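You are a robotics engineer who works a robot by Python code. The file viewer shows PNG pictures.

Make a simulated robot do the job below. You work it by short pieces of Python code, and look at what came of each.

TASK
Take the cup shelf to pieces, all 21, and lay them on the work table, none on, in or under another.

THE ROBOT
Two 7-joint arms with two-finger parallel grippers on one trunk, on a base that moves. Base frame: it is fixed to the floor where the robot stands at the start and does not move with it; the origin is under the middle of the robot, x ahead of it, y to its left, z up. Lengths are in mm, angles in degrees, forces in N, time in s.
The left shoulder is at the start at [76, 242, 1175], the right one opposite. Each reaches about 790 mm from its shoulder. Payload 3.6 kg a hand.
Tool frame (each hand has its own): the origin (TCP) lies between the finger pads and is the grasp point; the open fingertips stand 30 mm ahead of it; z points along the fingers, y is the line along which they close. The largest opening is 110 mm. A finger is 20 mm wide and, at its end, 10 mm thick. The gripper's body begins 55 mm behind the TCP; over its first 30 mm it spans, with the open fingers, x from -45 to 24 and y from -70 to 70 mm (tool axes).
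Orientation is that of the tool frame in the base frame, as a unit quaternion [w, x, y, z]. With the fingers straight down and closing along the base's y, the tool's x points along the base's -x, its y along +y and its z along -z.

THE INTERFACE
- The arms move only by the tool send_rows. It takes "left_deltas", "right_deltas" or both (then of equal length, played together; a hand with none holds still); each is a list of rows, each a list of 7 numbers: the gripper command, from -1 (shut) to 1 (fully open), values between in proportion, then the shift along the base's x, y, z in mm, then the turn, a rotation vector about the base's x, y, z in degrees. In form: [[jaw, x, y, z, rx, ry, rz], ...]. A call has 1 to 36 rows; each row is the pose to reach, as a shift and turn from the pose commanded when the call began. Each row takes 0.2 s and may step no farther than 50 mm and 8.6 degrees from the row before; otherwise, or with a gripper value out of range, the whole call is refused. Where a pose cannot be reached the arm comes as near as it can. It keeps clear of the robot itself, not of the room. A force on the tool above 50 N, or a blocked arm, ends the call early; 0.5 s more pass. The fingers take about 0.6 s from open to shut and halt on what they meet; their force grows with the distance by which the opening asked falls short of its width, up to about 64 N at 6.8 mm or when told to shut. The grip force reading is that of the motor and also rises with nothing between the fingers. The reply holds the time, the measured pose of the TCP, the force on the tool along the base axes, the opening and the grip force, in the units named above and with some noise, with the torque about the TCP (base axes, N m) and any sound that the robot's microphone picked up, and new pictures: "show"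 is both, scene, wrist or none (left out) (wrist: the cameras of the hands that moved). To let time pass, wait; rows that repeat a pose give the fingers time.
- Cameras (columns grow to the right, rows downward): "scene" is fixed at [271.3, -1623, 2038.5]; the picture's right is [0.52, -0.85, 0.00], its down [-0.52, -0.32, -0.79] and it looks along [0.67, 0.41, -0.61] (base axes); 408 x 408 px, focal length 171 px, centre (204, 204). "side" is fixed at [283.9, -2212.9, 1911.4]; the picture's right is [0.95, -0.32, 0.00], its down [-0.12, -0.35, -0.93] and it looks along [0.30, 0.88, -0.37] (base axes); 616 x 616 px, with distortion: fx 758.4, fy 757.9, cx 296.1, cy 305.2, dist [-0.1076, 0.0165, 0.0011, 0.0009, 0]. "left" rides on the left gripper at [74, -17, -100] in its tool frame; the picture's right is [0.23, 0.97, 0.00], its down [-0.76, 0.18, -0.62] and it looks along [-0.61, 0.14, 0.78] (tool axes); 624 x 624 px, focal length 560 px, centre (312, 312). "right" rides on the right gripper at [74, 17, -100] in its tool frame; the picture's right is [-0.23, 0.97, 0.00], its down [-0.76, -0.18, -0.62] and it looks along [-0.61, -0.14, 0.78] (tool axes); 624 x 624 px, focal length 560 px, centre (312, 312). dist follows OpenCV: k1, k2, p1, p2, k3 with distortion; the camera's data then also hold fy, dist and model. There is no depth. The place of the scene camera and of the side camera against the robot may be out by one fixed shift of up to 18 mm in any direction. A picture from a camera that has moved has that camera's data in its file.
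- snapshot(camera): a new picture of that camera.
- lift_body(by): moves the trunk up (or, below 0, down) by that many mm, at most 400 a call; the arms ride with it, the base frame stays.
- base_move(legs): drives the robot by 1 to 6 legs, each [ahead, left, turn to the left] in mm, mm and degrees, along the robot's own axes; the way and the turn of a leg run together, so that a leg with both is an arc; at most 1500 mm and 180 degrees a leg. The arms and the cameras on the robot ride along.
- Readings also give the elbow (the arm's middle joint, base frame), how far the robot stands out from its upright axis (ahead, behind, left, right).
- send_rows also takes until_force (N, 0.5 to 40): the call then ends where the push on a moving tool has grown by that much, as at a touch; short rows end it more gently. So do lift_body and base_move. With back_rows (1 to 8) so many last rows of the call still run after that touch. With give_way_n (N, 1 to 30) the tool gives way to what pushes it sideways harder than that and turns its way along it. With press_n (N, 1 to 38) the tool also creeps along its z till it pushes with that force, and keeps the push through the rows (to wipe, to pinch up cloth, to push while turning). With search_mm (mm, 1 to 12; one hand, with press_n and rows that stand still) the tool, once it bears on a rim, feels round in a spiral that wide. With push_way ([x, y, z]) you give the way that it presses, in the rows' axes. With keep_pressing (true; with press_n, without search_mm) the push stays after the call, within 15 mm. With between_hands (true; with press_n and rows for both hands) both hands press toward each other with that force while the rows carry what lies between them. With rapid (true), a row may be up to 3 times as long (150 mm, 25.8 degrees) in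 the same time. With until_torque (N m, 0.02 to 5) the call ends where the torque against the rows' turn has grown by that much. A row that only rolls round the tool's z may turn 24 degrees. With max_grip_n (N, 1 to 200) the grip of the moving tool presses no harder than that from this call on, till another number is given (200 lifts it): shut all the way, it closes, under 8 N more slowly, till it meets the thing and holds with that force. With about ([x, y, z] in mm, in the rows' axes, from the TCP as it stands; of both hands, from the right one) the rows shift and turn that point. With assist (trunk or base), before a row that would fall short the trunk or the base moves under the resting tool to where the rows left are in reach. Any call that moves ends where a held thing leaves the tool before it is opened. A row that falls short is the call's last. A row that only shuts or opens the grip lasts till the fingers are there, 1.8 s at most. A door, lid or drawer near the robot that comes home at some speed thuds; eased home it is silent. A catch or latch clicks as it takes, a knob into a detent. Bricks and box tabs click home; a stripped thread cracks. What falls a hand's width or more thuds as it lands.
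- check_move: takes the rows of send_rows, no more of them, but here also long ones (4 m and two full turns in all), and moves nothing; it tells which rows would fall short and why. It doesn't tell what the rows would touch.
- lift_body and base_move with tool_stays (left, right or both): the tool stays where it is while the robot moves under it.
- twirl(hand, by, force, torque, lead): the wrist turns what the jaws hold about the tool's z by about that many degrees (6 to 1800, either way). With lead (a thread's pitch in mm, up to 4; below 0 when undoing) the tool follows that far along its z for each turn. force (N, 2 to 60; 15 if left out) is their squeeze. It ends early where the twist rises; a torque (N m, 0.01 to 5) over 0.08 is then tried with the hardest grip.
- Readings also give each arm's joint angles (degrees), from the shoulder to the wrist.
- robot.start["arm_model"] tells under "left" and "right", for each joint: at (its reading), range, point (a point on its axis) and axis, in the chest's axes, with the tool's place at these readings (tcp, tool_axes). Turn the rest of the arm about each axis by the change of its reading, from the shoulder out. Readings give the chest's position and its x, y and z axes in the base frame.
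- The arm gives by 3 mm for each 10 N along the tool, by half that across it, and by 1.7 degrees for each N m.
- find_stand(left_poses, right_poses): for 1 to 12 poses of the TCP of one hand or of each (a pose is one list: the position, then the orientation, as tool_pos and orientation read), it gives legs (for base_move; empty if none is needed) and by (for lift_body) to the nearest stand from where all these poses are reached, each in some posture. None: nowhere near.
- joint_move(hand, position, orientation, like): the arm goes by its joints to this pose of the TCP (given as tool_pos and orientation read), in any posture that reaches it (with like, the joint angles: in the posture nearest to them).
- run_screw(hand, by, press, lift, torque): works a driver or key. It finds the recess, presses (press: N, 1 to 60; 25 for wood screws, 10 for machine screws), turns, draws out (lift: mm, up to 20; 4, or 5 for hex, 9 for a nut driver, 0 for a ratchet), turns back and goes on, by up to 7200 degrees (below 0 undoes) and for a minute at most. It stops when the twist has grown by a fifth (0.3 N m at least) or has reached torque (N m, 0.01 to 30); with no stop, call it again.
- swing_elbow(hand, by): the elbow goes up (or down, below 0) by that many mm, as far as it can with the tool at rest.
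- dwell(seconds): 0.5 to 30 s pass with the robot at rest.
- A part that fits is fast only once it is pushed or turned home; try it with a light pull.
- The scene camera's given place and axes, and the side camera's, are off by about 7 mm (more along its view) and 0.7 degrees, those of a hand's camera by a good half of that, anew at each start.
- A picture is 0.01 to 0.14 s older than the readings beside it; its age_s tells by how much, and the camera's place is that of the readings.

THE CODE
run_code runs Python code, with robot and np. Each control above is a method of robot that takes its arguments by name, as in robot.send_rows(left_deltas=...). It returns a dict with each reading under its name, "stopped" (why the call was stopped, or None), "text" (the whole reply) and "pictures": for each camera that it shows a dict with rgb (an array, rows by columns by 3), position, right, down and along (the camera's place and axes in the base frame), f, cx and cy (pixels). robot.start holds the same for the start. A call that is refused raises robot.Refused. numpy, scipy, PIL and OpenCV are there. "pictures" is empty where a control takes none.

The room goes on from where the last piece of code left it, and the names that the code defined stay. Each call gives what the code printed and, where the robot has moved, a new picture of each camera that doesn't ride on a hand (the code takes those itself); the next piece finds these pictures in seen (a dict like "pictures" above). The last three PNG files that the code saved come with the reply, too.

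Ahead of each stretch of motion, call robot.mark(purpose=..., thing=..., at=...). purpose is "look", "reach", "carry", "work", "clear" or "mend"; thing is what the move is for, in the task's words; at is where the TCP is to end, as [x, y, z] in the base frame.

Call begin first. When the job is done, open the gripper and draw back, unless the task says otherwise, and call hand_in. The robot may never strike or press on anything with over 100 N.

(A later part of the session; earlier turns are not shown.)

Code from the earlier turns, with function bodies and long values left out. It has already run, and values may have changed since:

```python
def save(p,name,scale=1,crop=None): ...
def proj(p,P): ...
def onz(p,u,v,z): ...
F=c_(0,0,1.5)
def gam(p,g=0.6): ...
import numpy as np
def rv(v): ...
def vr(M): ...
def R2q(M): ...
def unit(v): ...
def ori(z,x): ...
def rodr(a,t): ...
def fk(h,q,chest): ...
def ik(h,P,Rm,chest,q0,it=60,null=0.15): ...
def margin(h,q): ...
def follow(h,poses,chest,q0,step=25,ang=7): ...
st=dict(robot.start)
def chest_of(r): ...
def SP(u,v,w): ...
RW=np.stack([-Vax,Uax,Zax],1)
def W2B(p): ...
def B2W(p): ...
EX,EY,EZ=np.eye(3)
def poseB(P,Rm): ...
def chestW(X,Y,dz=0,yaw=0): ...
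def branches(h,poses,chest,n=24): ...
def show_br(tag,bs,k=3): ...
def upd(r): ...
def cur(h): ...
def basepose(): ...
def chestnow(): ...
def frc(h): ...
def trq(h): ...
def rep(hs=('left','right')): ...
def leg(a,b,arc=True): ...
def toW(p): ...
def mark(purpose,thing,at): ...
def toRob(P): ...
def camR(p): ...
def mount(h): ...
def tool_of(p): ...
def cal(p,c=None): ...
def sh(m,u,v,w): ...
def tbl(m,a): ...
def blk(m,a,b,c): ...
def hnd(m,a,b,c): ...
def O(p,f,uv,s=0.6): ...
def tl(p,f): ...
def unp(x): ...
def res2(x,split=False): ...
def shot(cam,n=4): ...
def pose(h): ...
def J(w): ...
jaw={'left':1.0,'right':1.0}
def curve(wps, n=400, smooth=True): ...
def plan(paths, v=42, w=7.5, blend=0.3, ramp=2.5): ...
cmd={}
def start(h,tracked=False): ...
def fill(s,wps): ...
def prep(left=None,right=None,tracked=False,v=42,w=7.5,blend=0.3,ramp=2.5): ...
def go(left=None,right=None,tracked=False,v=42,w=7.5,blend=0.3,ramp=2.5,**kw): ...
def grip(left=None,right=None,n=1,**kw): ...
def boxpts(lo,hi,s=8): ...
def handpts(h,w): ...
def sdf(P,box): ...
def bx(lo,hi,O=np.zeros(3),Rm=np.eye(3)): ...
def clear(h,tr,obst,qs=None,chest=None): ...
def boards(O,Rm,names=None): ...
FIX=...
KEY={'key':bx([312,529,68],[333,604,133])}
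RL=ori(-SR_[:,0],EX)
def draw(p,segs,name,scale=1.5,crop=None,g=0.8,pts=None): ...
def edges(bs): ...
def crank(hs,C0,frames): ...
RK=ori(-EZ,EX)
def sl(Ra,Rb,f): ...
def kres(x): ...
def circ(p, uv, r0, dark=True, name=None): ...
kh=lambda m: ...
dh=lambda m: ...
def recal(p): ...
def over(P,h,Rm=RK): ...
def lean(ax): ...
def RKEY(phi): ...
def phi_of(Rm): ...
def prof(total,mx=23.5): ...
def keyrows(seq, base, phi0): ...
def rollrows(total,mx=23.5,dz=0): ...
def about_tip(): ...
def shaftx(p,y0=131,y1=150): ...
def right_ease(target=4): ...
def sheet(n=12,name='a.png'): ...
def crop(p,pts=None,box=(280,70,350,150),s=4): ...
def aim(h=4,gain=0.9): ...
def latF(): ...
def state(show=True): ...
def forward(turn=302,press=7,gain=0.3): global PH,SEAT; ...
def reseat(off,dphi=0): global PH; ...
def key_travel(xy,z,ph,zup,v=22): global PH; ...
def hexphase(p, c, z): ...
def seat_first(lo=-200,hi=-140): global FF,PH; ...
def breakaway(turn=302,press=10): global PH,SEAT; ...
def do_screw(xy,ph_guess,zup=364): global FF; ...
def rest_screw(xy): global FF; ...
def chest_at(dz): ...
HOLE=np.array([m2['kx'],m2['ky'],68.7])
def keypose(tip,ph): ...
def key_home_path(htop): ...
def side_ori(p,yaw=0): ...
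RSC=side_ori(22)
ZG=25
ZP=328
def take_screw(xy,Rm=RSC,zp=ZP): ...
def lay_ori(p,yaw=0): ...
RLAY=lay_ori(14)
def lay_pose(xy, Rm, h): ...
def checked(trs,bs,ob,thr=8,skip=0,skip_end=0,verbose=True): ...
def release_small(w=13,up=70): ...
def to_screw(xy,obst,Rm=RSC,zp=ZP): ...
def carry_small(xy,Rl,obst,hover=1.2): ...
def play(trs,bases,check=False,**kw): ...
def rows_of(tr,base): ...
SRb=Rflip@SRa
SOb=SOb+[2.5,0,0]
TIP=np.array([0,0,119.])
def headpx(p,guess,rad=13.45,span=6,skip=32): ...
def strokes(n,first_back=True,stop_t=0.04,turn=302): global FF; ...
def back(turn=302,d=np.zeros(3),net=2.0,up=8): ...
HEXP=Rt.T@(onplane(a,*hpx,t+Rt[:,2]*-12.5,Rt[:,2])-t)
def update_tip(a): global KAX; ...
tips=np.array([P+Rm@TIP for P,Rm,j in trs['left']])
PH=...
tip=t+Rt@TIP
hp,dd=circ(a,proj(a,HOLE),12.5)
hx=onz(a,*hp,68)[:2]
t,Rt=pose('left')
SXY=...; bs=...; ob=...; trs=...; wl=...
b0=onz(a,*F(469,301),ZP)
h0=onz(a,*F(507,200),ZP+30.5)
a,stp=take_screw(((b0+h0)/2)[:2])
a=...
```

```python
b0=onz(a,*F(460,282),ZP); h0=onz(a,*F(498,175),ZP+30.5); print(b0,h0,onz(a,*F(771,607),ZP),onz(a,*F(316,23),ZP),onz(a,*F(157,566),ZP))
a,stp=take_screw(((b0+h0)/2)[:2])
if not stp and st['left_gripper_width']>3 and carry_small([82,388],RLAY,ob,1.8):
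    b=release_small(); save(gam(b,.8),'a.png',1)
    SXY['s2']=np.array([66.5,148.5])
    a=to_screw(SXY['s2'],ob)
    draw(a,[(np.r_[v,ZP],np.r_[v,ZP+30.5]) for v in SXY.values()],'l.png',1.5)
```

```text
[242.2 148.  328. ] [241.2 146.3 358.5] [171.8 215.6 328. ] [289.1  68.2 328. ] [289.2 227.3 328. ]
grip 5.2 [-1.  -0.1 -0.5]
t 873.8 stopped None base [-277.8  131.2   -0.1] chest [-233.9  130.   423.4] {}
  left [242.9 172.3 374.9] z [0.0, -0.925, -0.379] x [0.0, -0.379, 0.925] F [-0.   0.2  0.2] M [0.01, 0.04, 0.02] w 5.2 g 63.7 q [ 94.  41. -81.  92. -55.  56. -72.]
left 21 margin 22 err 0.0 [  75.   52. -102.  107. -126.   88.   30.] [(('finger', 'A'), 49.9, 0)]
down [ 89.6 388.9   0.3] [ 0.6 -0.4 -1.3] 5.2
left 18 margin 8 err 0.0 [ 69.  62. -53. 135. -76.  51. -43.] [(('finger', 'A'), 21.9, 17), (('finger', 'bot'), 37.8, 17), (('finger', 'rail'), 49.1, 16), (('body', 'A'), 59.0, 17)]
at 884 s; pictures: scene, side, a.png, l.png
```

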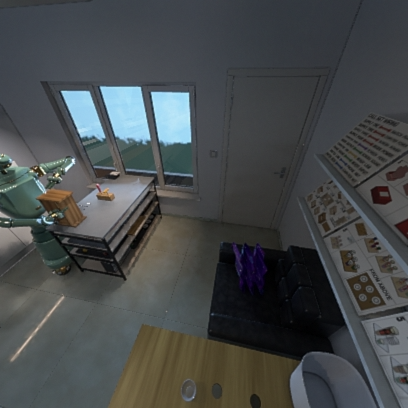

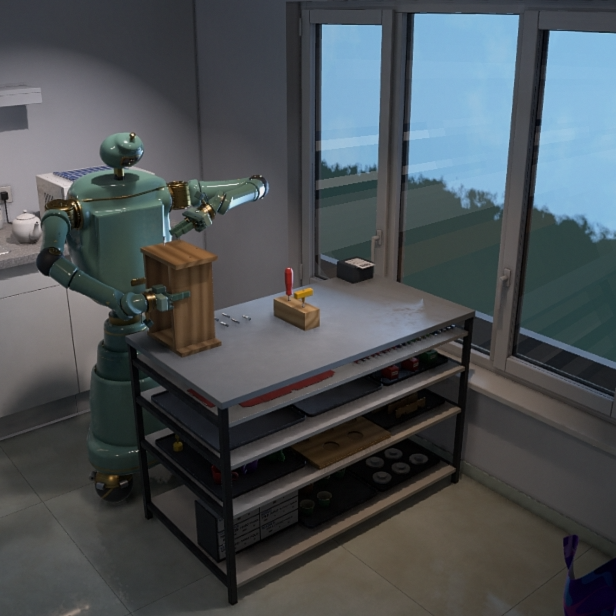

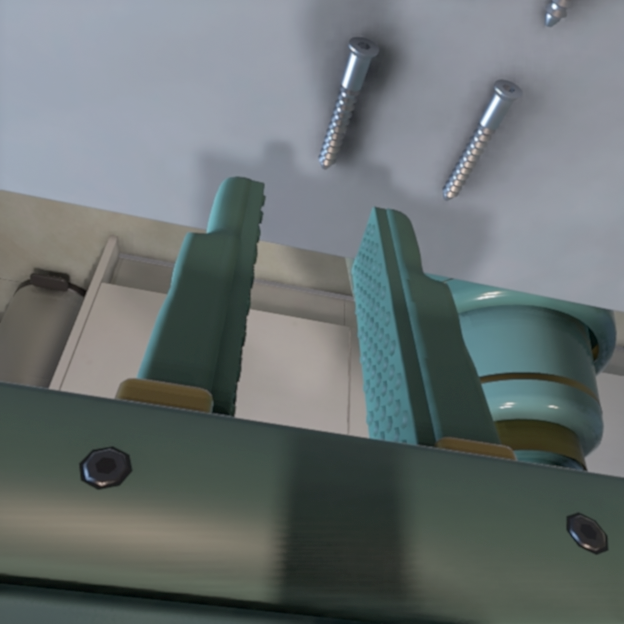

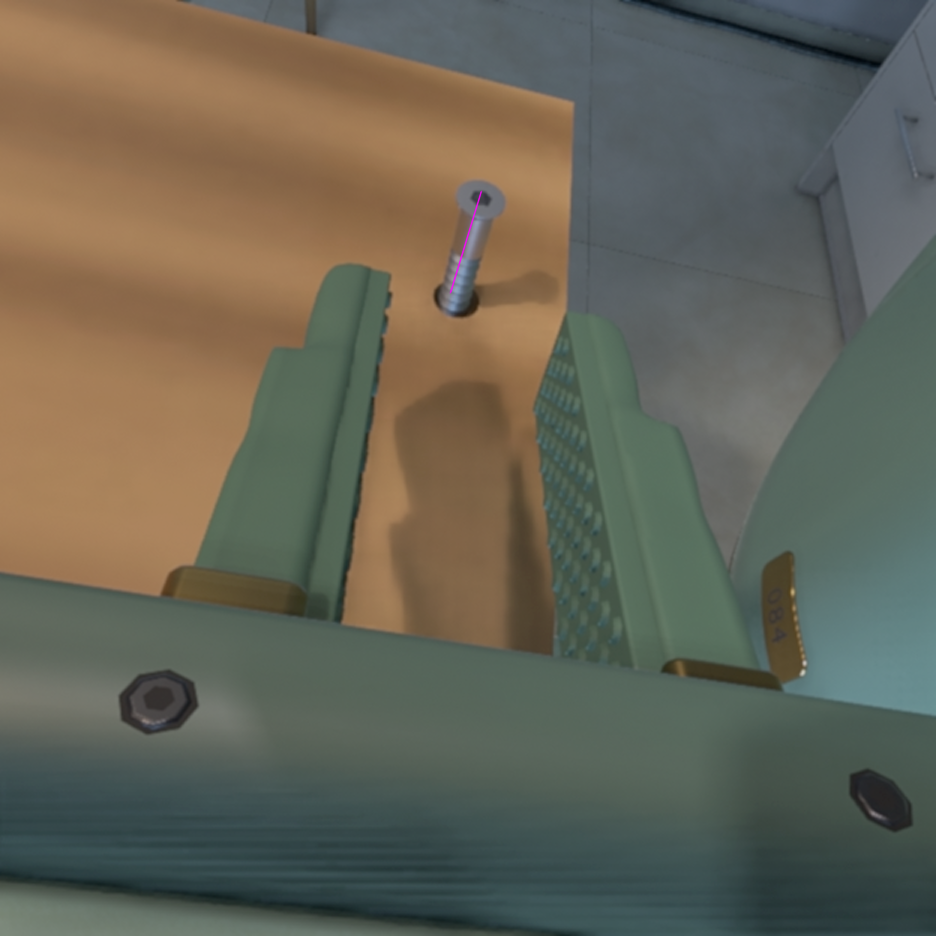

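```python
b0=onz(a,*F(456,299),ZP); h0=onz(a,*F(481,199),ZP+30.5); print(b0,h0,onz(a,*F(574,102),ZP))
a,stp=take_screw(((b0+h0)/2)[:2])
if not stp and st['left_gripper_width']>3 and carry_small([82,438],RLAY,ob,1.8):
    b=release_small(); save(gam(b,.8),'a.png',1)
rep()
b=shot('right'); draw(b,edges(boards(SOb,SRb).values()),'r.png',1.5);
```

```text
[ 65.1 149.9 328. ] [ 66.4 150.6 358.5] [ 39.1  70.4 328. ]
grip 5.6 [-1.4  0.1 -0.1]
t 888.0 stopped None base [-277.7  131.3   -0.1] chest [-234.9  129.8  423.5] {}
  left [ 68.5 173.  376.5] z [0.002, -0.927, -0.376] x [-0.001, -0.376, 0.927] F [ 0.2  0.3 -0.4] M [0.03, 0.01, 0.01] w 5.6 g 64.2 q [109.  58. -98. 135. -56.  27. -45.]
left 21 margin 8 err 0.0 [  72.   59.  -97.  105. -127.   90.   21.] [(('finger', 'A'), 53.0, 0), (('cam', 'block'), 59.4, 17)]
down [ 90.3 437.4  -0.2] [ 0.1  0.6 -0.5] 5.6
t 895.0 stopped None base [-277.8  131.2   -0.1] chest [-235.1  130.   420.1] {}
  left [ 88.  447.7 100.6] z [-0.238, 0.001, -0.971] x [0.971, -0.005, -0.238] F [-0.7 -0.2 -1. ] M [-0.02, -0.02, 0.0] w 26.0 g 0.1 q [ 104.   61. -125.  113. -111.   85.   24.]
  right [242.9 100.9 204.6] z [0.0, 1.0, -0.019] x [0.001, -0.019, -1.0] F [ 0.7  0.8 -3.6] M [-0.03, 0.25, -0.22] w 15.9 g 64.2 q [  84.   33. -109.   78.    5.   56.   38.]
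at 895 s; pictures: scene, side, a.png, r.png
```

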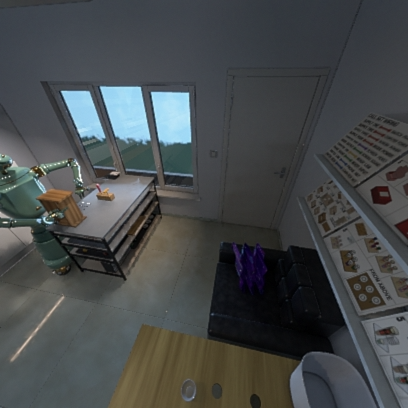

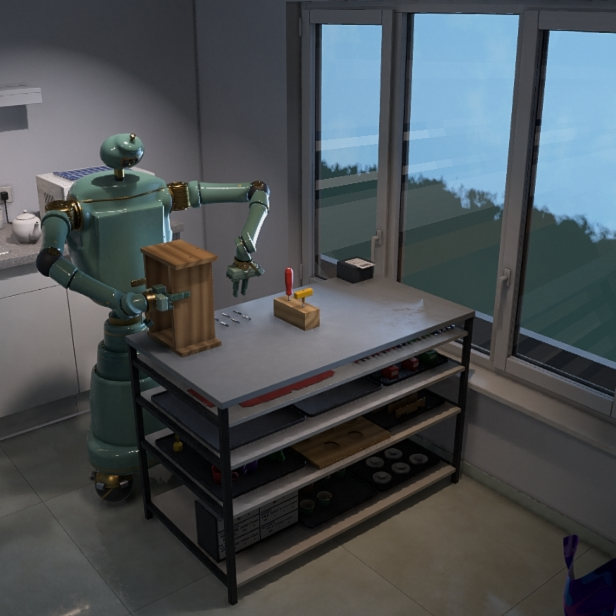

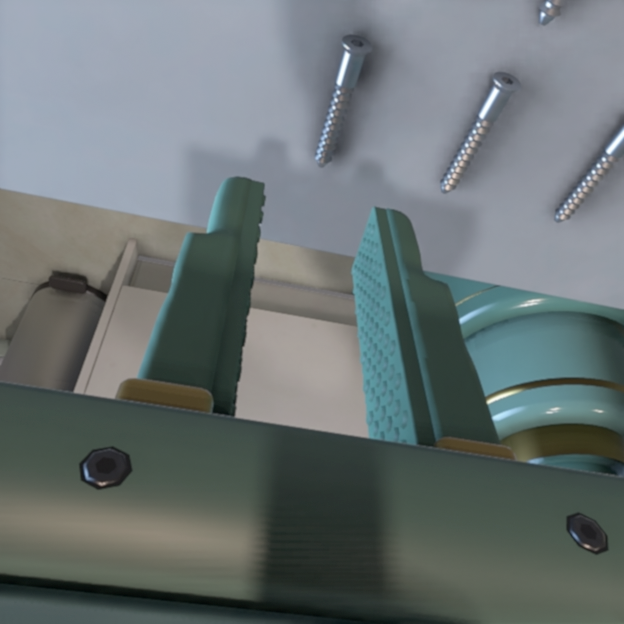

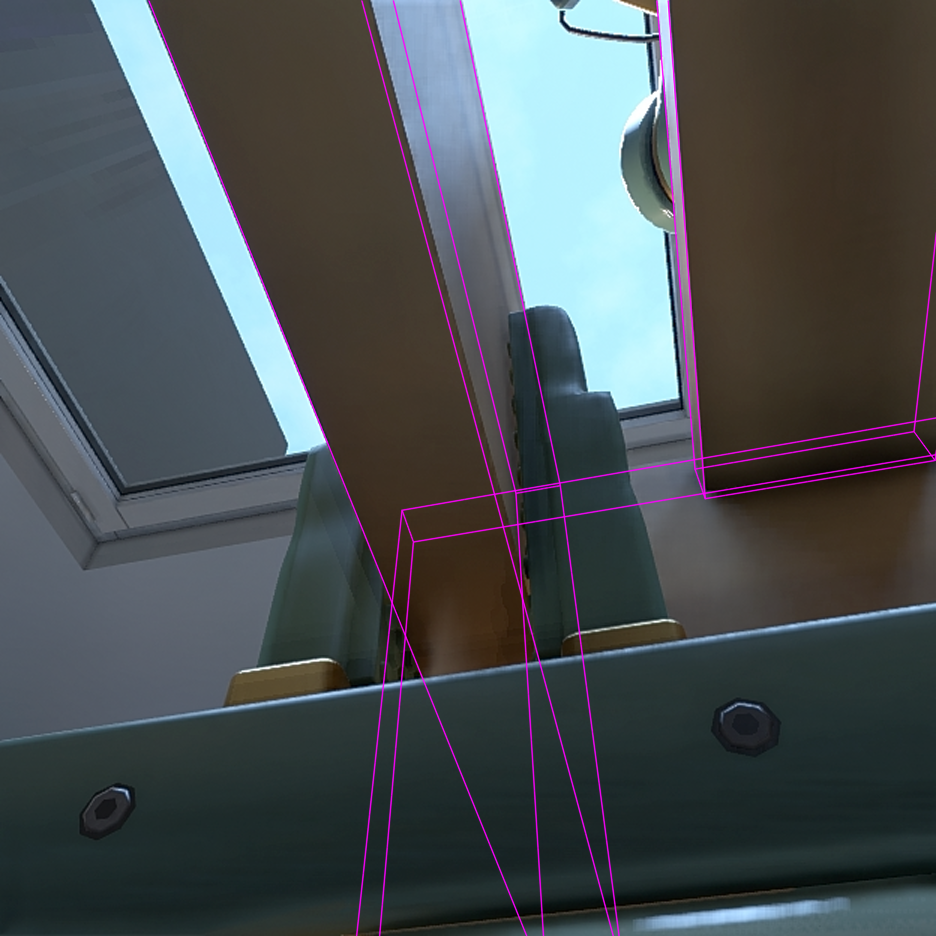

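```python
def chestW2(X,Y,dz,yaw=0):
    tilt=9.0-4.55*dz/100; Rz=rv([0,0,yaw]); return np.array([X,Y,375+dz])+Rz@np.array([57.4-0.285*dz,-1.5,0]),Rz@rv([0,tilt,0])
qstart,_,_=ik('left',np.array([211,205,320.]),RL,chestnow(),[70,50,-60,90,-45,60,-15]); print(qstart)
for (bx_,by_,dz) in((-277,131,45),(-277,300,45),(-277,430,45),(-350,430,45),(-277,131,-60),(-330,300,-60)):
    c=chestW2(bx_,by_,dz)
    for yaw in(60,90,120):
        for roll in(0,180,-180):
            Rz=rv([0,0,yaw]); Rf=Rz@RL@rv([0,0,roll]); Y=800 if by_>200 else 700
            sh_=np.array([bx_+277,by_-131,0])
            poses=[(np.array([211,215,350.])+sh_,RL),(np.array([120,430,330.])+sh_,rv([0,0,yaw*.5])@RL@rv([0,0,roll*.33])),(np.array([20,Y-50,220.]),Rz@RL@rv([0,0,roll*.67])),(np.array([-25,Y,80.]),Rf),(np.array([-25,Y,6.]),Rf),(np.array([-25,Y,6.])-Rf[:,2]*50,Rf)]
            qs,w,e=follow('left',poses,c,qstart)
            if e<3: print((bx_,by_,dz),'yaw',yaw,'roll',roll,'margin',round(w),qs[-2].round(0),qs[-1].round(0))
```

```text
[ 62.4  45.9 -59.9  98.1 -43.2  53.   -4.5]
(-277, 131, 45) yaw 90 roll 0 margin 10 [   4.   72.  -86.   69.   54.  108. -122.] [ -11.   71.  -75.   68.   48.  114. -125.]
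(-277, 131, 45) yaw 90 roll -180 margin 10 [ -1.  72. -78.  69.  53. 106.  59.] [-12.  71. -73.  68.  47. 114.  55.]
(-277, 131, 45) yaw 120 roll -180 margin 0 [-36.  23.  19.  88.  39.  42.  69.] [-43.  19.  19.  91.  35.  47.  69.]
(-277, 300, 45) yaw 60 roll 0 margin 20 [   5.   70.  -83.   62.   22.  109. -116.] [  -7.   68.  -71.   55.   14.  118. -116.]
(-277, 300, 45) yaw 60 roll -180 margin 21 [  1.  70. -76.  62.  21. 107.  66.] [ -8.  68. -70.  55.  14. 117.  64.]
(-277, 300, 45) yaw 90 roll 0 margin 7 [   2.   72.  -84.   84.   54.  108. -136.] [ -13.   71.  -72.   83.   47.  113. -138.]
(-277, 300, 45) yaw 90 roll -180 margin 9 [ -3.  72. -78.  84.  54. 106.  45.] [-13.  71. -73.  83.  47. 113.  42.]
(-277, 430, 45) yaw 60 roll 0 margin 6 [   2.   71.  -80.   89.   32.   91. -130.] [ -10.   71.  -71.   85.   25.   98. -130.]
(-277, 430, 45) yaw 60 roll -180 margin 6 [ -1.  70. -76.  89.  32.  90.  51.] [ -8.  71. -73.  85.  26.  99.  49.]
(-350, 430, 45) yaw 60 roll 0 margin 12 [   7.   68.  -72.   86.   35.   78. -118.] [  -4.   70.  -66.   84.   29.   85. -119.]
(-350, 430, 45) yaw 60 roll -180 margin 12 [  5.  68. -70.  86.  35.  77.  62.] [ -2.  70. -68.  84.  30.  86.  60.]
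(-350, 430, 45) yaw 90 roll -180 margin 0 [ -2.  62. -65.  98.  63.  87.  30.] [-11.  63. -63. 100.  56.  93.  28.]
(-277, 131, -60) yaw 60 roll 0 margin 10 [  47.   88. -129.   71.   19.  125. -120.] [  15.   85. -105.   62.   11.  142. -130.]
(-277, 131, -60) yaw 60 roll -180 margin 14 [ 19.  88. -99.  71.  19. 124.  61.] [  4.  85. -92.  62.  11. 140.  52.]
(-277, 131, -60) yaw 90 roll -180 margin 2 [  22.   92. -105.   95.   50.  117.   48.] [   7.   90. -101.   93.   41.  132.   39.]
(-330, 300, -60) yaw 60 roll 0 margin 13 [  46.   91. -115.   89.   28.  100. -114.] [  28.   91. -105.   83.   23.  114. -120.]
(-330, 300, -60) yaw 60 roll -180 margin 13 [ 20.  91. -90.  89.  29. 101.  65.] [ 11.  91. -89.  84.  23. 114.  59.]
at 895 s; pictures: none, as the robot has not moved
```

```python
SOb=SOb+[-2.5,1,0.3]; ob={**FIX,**KEY,**boards(SOb,SRb)}
RP=ori(-EY,EX); PP=np.array([211.5,206,320.])
t,Rt=pose('left'); mark('reach','side panel',PP)
wl=[([135,400,215],sl(Rt,RP,.3),J(35)),([195,315,305],sl(Rt,RP,.85),J(42)),(PP+[0,72,0],RP,J(42))]
trs,bs=prep(wl)
if checked(trs,bs,ob,thr=12): play(trs,bs)
a=shot('left'); draw(a,edges(boards(SOb,SRb).values()),'l.png',1.5); rep()
```

```text
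left 15 margin 28 err 0.0 [ 58.  53. -53.  95. -44.  66. -11.] [(('finger', 'A'), 24.3, 14), (('finger', 'top'), 24.8, 14), (('finger', 'rail'), 28.9, 14)]
t 898.6 stopped None base [-277.7  131.3   -0.1] chest [-234.6  129.1  422.1] {}
  left [213.9 278.1 319.2] z [-0.0, -1.0, 0.002] x [1.0, -0.0, -0.0] F [-0.2 -0.3 -0.4] M [0.0, 0.01, 0.03] w 42.1 g 0.1 q [ 80.  58. -84.  95. -20.  62. -27.]
  right [242.8 100.8 204.6] z [0.003, 1.0, -0.019] x [0.001, -0.019, -1.0] F [ 1.2  0.5 -3.8] M [0.2, 0.15, -0.05] w 15.9 g 64.0 q [  83.   33. -109.   78.    5.   56.   38.]
at 899 s; pictures: scene, side, l.png
```

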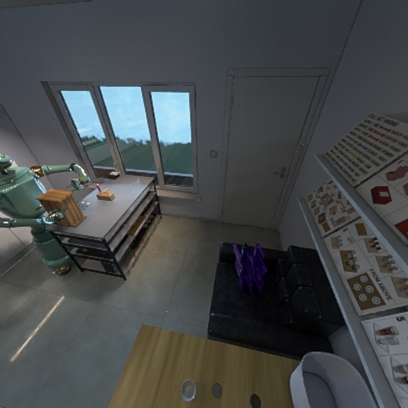

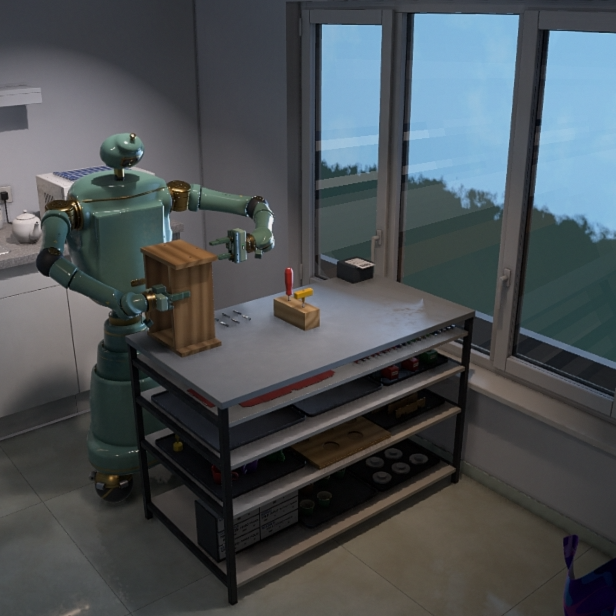

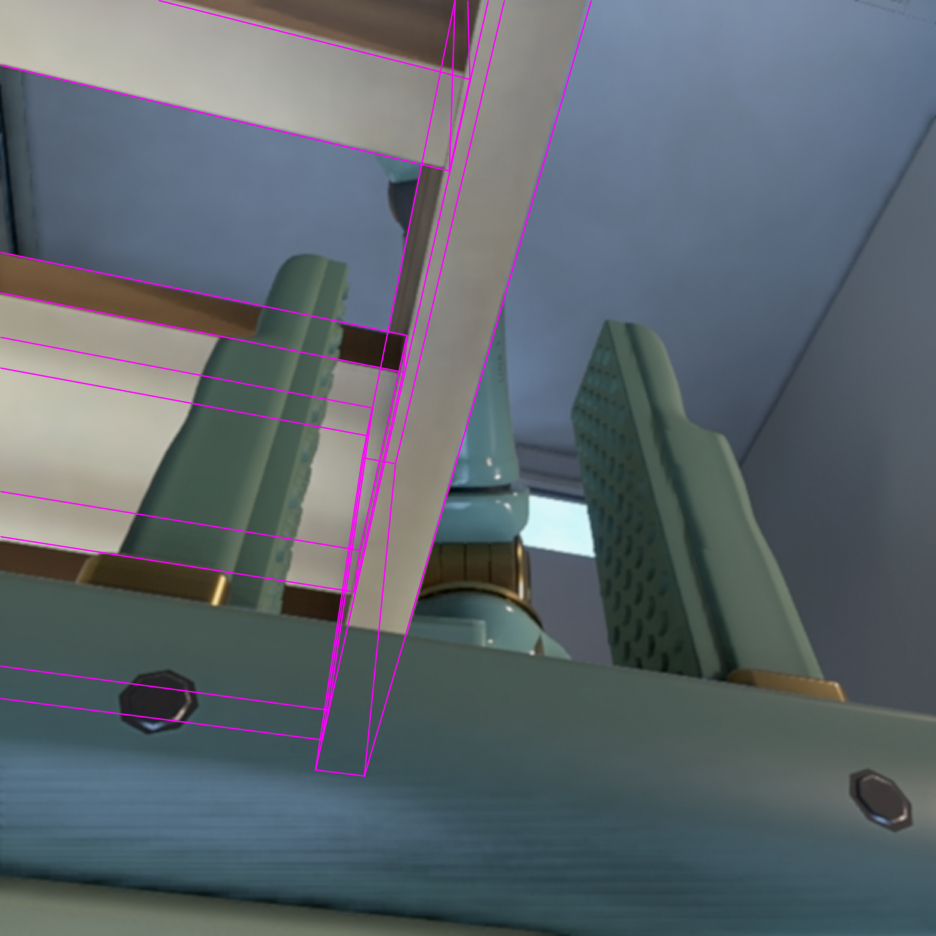

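```python
go([(PP+[0,0,0.2],RP,J(32))],v=26); grip(left=-1); rep()
mark('work','side panel',PP+[0,0,25])
go([(cmd['left'][0]+[0,0,7],)],tracked=True,v=1.5,ramp=1,until_force=32); rep()
for h in('left','right'): print(pose(h)[0],cmd.get(h,[0])[0])
a=shot('left'); b=shot('right'); save(gam(a,.7),'l.png',1.5); save(gam(b,.6),'r.png',1.5)
s=shot('side',10); save(gam(s,.7),'a.png',8,(130,230,240,365))
```

```text
t 900.8 stopped None base [-277.8  131.2   -0.1] chest [-234.5  128.9  422. ] {}
  left [212.1 207.5 319. ] z [0.006, -1.0, -0.004] x [1.0, 0.006, 0.001] F [ 0.8 -0.1 -0.4] M [-0.16, 0.0, -0.15] w 15.6 g 64.0 q [ 79.  50. -84.  98. -19.  49. -21.]
  right [242.9 100.9 204.6] z [0.003, 1.0, -0.019] x [0.001, -0.019, -1.0] F [-0.7  1.3 -4.1] M [0.26, 0.11, -0.04] w 15.9 g 64.3 q [  83.   33. -109.   78.    5.   56.   38.]
t 902.3 stopped None base [-277.8  131.2   -0.1] chest [-232.1  129.1  421.8] {}
  left [213.7 207.2 321. ] z [0.01, -1.0, -0.009] x [1.0, 0.01, 0.006] F [ -1.   -2.4 -19.7] M [0.07, -0.19, -0.03] w 15.6 g 64.0 q [ 81.  50. -85.  98. -18.  48. -22.]
  right [244.6 100.8 207.6] z [-0.001, 1.0, -0.011] x [0.007, -0.011, -1.0] F [0.7 2.3 1.7] M [0.31, 0.01, 0.0] w 15.9 g 64.3 q [  83.   33. -108.   78.    5.   56.   37.]
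[212.  205.5 322.6] [211.5 206.  327.2]
[244.3 104.2 208.4] [242.5 102.2 201.6]
at 902 s; pictures: scene, side, l.png, r.png, a.png
```

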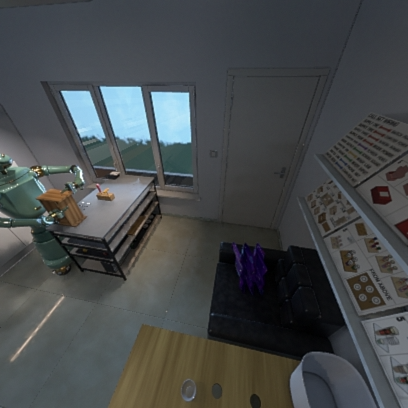

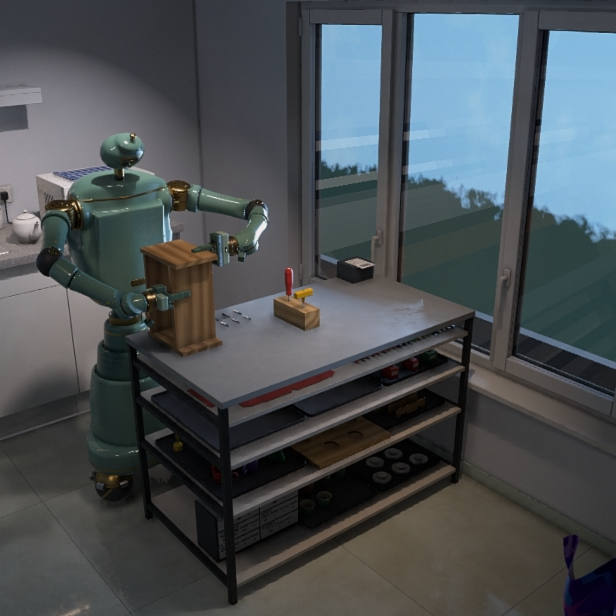

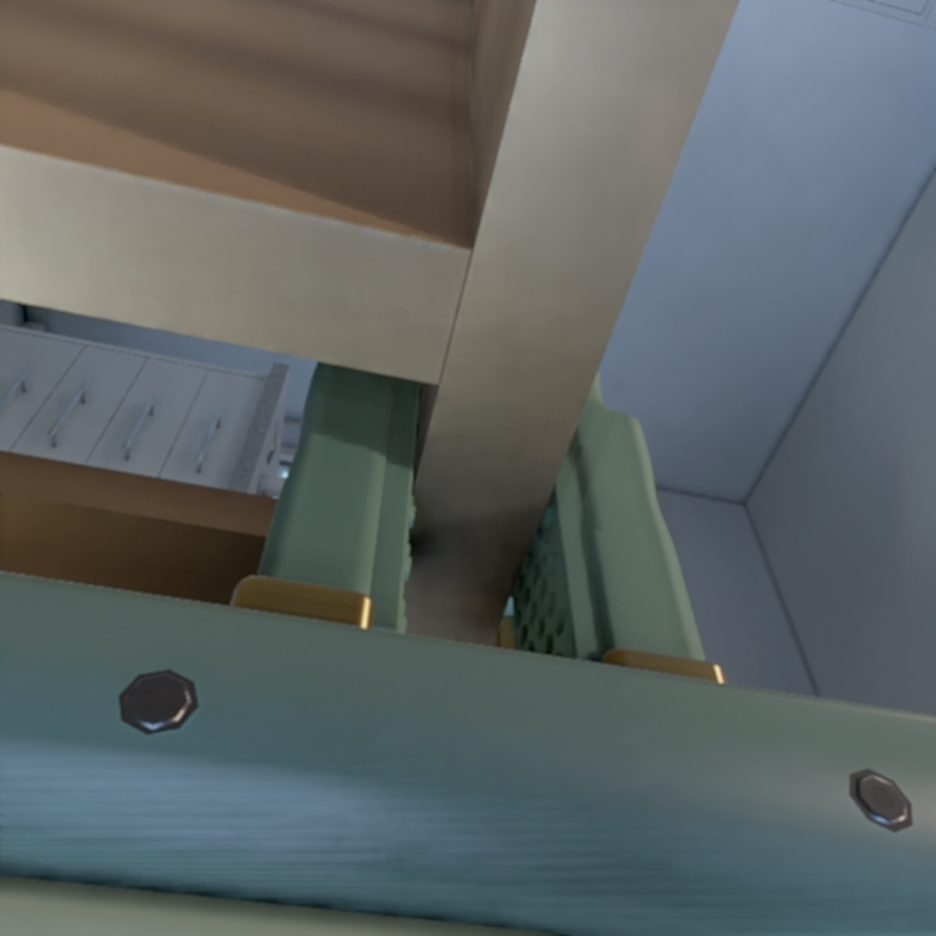

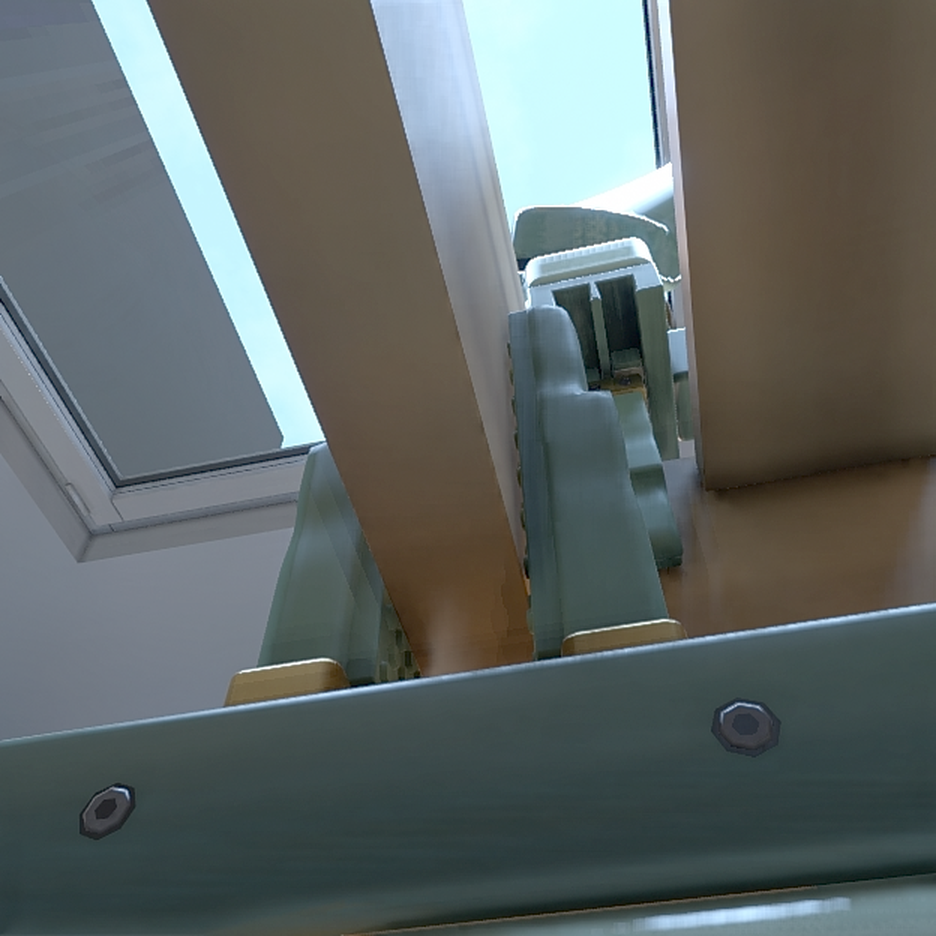

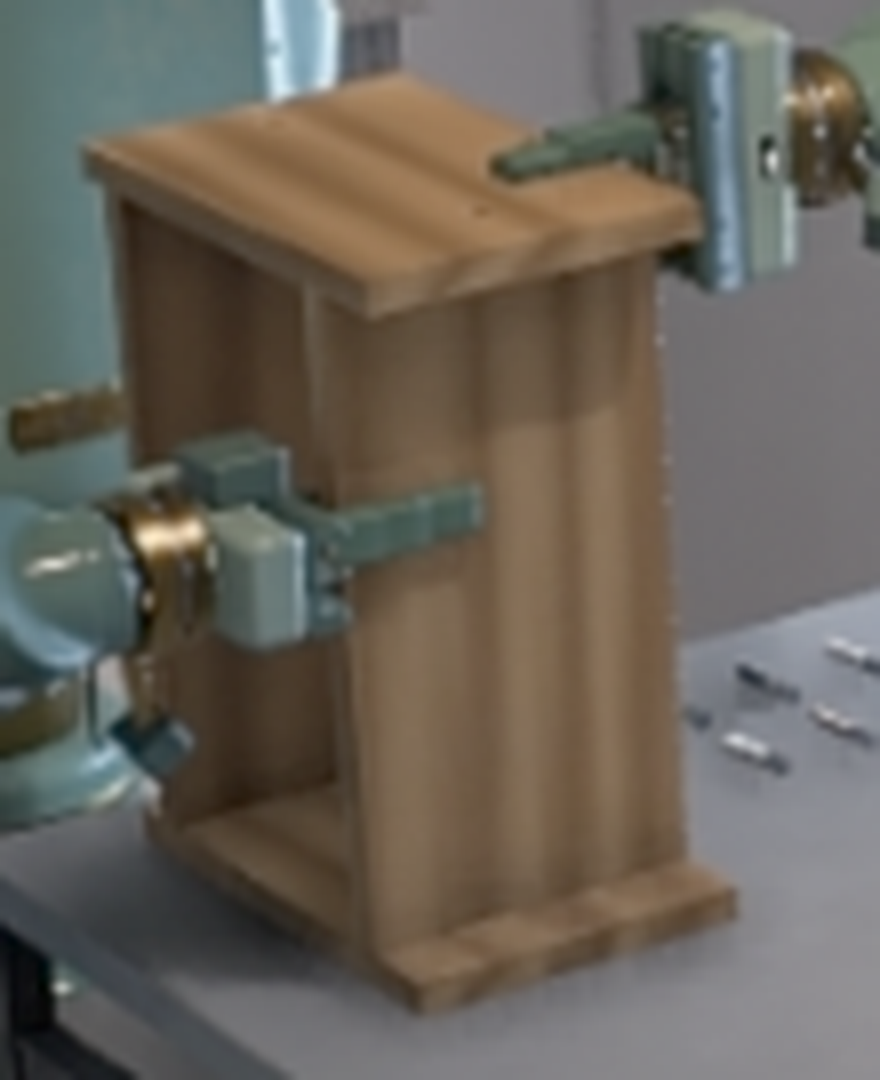

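```python
def rel(left=None,right=None,n=4,hold=0,**kw):
    a={}
    for h,d in(('left',left),('right',right)):
        if d is not None:
            d=np.r_[d,np.zeros(6-len(d))]; dd=np.r_[RW@d[:3],RW@d[3:]]
            a[h+'_deltas']=[[jaw[h]]+[float(x) for x in dd*min(1,(i+1)/n)] for i in range(n+hold)]
    r=upd(robot.send_rows(**a,**kw))
    for h,d in(('left',left),('right',right)):
        if d is not None and h in cmd:
            d=np.r_[d,np.zeros(6-len(d))]; cmd[h]=pose(h) if r['stopped'] else (cmd[h][0]+d[:3],rv(d[3:])@cmd[h][1])
    ex=[l for l in r['text'].split('\n') if not l.startswith(('left','right','clock','trunk','robot x','stands','chest'))]
    if ex: print(ex)
    return r
rel([0,0,2.5],[0,0,-7],n=5,until_force=22); rep()
for h in('left','right'): print(pose(h)[0])
a=shot('left'); b=shot('right'); save(gam(a,.7),'l.png',1); save(gam(b,.6),'r.png',1)
```

```text
t 903.6 stopped None base [-277.7  131.3   -0.1] chest [-232.3  129.1  422. ] {}
  left [214.2 206.6 319.8] z [0.017, -1.0, -0.017] x [1.0, 0.017, 0.0] F [  0.4  -3.3 -26.3] M [0.18, -0.08, 0.19] w 15.9 g 64.0 q [ 81.  50. -86.  99. -18.  47. -21.]
  right [245.1 102.3 206.5] z [-0.002, 1.0, -0.004] x [0.001, -0.004, -1.0] F [ 3.2  2.2 16.6] M [0.35, 0.24, 0.14] w 15.9 g 63.7 q [  83.   32. -108.   76.    5.   57.   37.]
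[211.9 205.5 321.8]
[244.6 104.7 206.6]
at 904 s; pictures: scene, side, l.png, r.png
```

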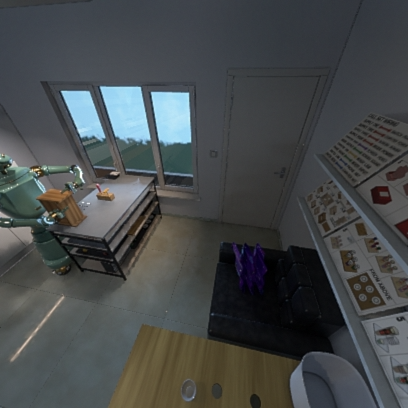

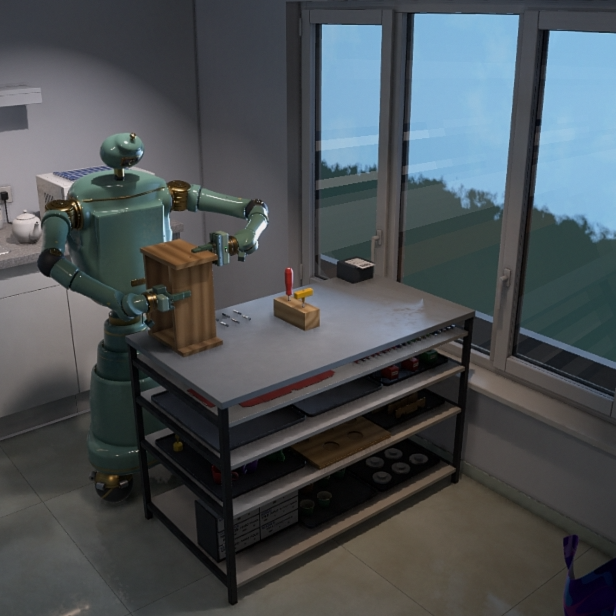

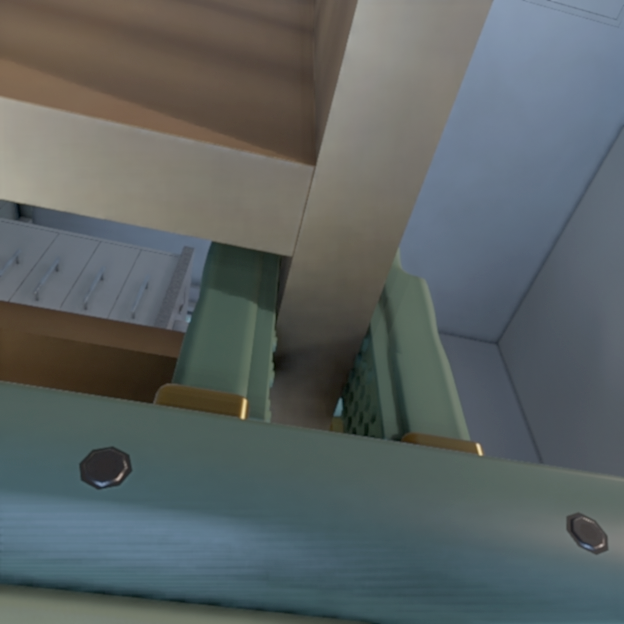

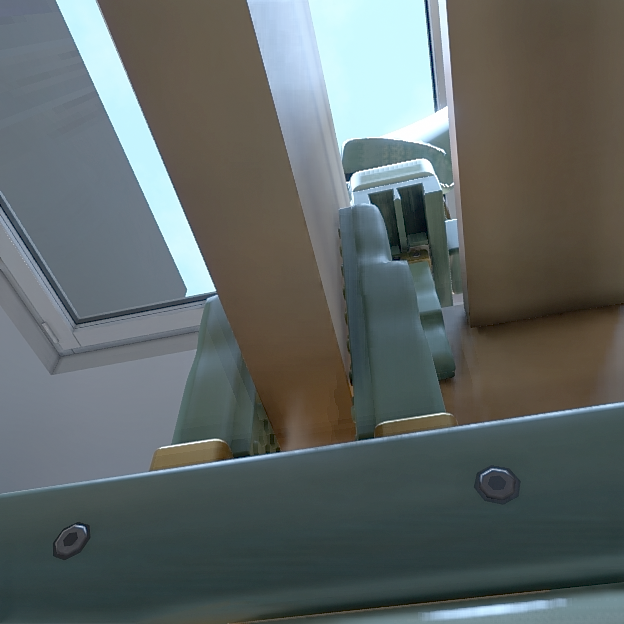

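```python
rel([0,0.5,4],[0,0,-5],n=5,until_force=17); rep()
for h in('left','right'): print(pose(h)[0])
a=shot('left'); b=shot('right'); save(gam(a,.7),'l.png',1); save(gam(b,.6),'r.png',1)
s=shot('side',10); save(gam(s,.7),'a.png',8,(130,230,240,365))
```

```text
t 904.9 stopped None base [-277.8  131.2   -0.1] chest [-233.3  129.6  422.4] {}
  left [214.  206.4 320.8] z [0.018, -0.999, -0.027] x [1.0, 0.018, -0.001] F [  2.8  -5.8 -37.6] M [0.35, -0.04, 0.3] w 15.9 g 63.8 q [ 81.  50. -86.  99. -18.  47. -20.]
  right [245.4 104.2 205.8] z [-0.008, 1.0, 0.003] x [0.002, 0.003, -1.0] F [-2.2  1.9 30.1] M [0.4, 0.21, 0.2] w 15.9 g 63.6 q [  82.   32. -108.   76.    5.   58.   37.]
[212.3 205.3 321.3]
[244.  105.4 207.3]
at 905 s; pictures: scene, side, l.png, r.png, a.png
```

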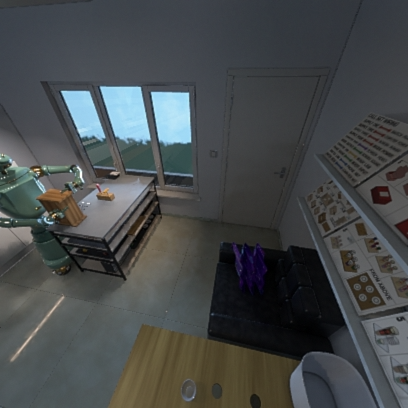

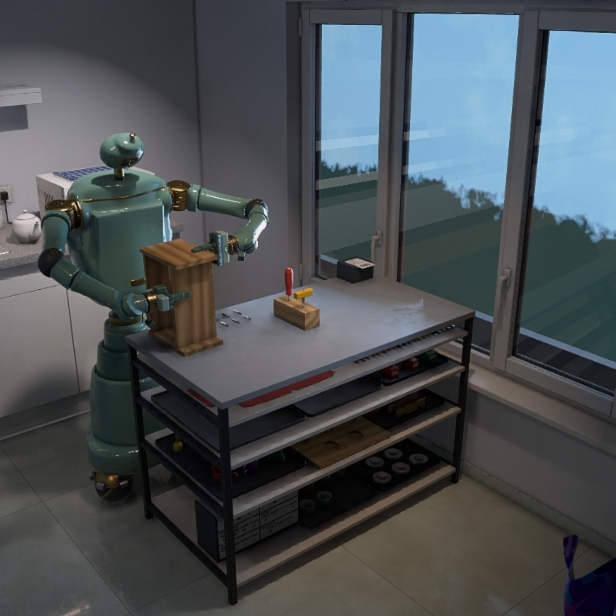

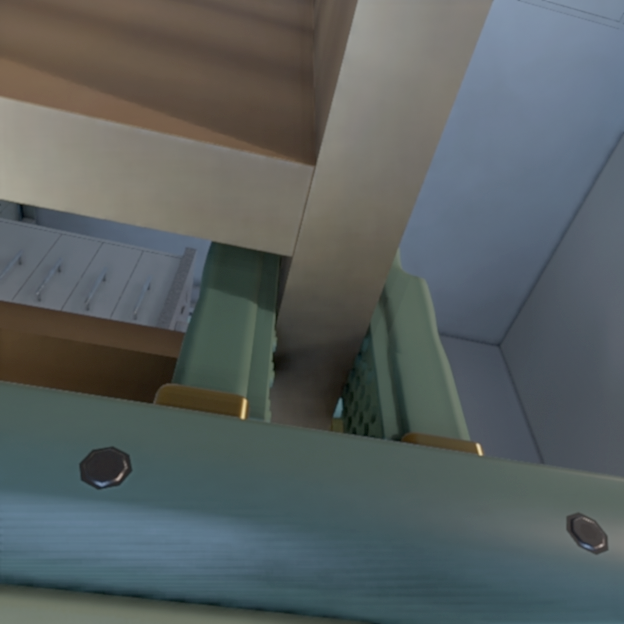

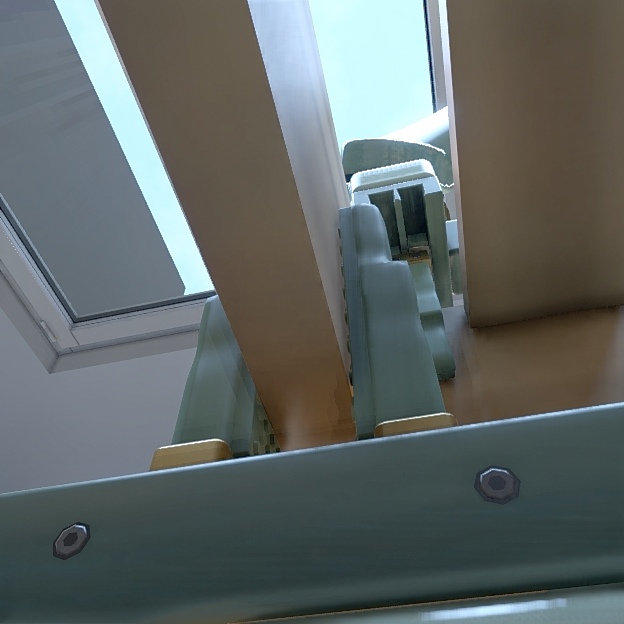

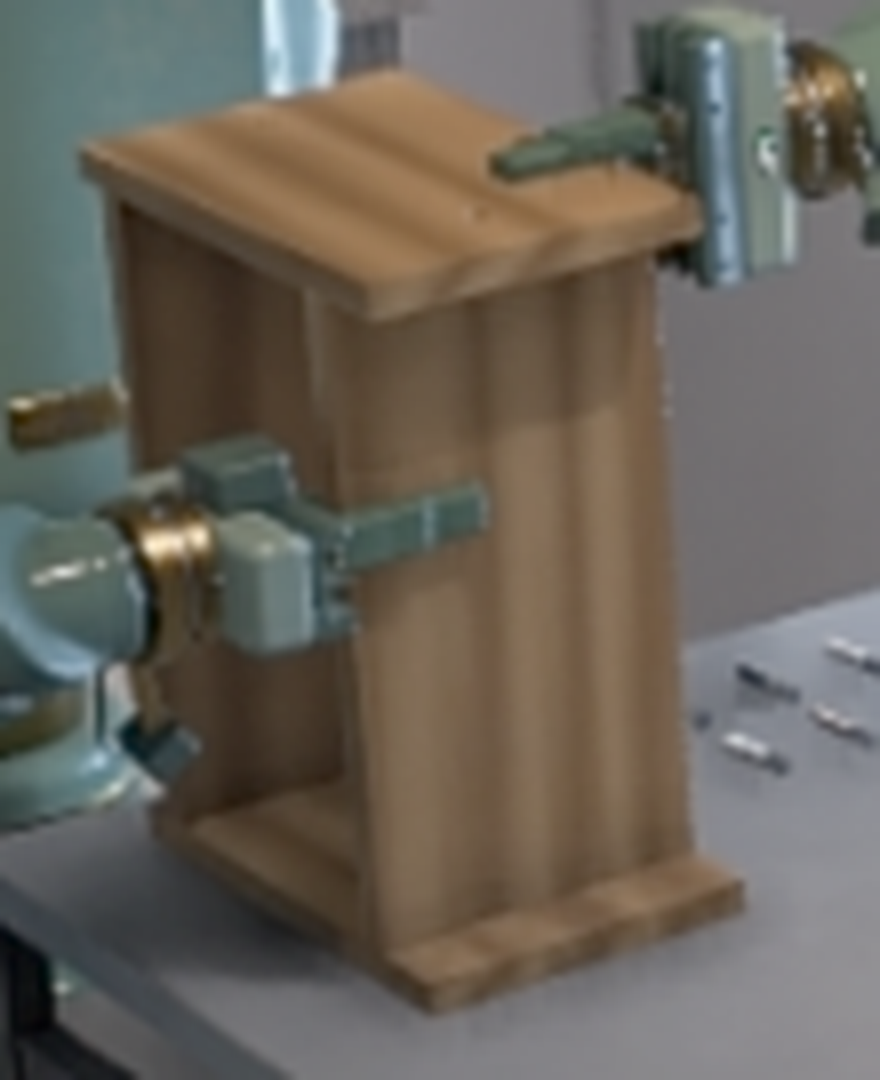

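```python
rel([0,0.5,1.5,-1,-2.2,0],[0,0,-2,-0.5,0,0],n=6,until_force=10); rep()
for h in('left','right'): print(pose(h)[0])
a=shot('left'); b=shot('right'); save(gam(a,.7),'l.png',1); save(gam(b,.6),'r.png',1)
s=shot('side',10); save(gam(s,.7),'a.png',8,(130,230,240,365))
```

```text
t 906.3 stopped None base [-277.7  131.3   -0.1] chest [-233.3  129.9  422.4] {}
  left [213.1 208.5 321.2] z [0.019, -1.0, -0.018] x [1.0, 0.019, 0.004] F [  3.8  -5.  -38.6] M [0.85, 0.78, 0.17] w 15.9 g 64.0 q [ 81.  51. -86.  99. -18.  47. -21.]
  right [242.5 105.5 206.5] z [-0.008, 1.0, -0.009] x [0.003, -0.009, -1.0] F [-2.8  3.2 32.4] M [0.29, 0.29, 0.21] w 15.9 g 64.0 q [  83.   32. -108.   76.    5.   57.   37.]
[212.1 207.1 322.1]
[244.9 106.5 207.1]
at 906 s; pictures: scene, side, l.png, r.png, a.png
```

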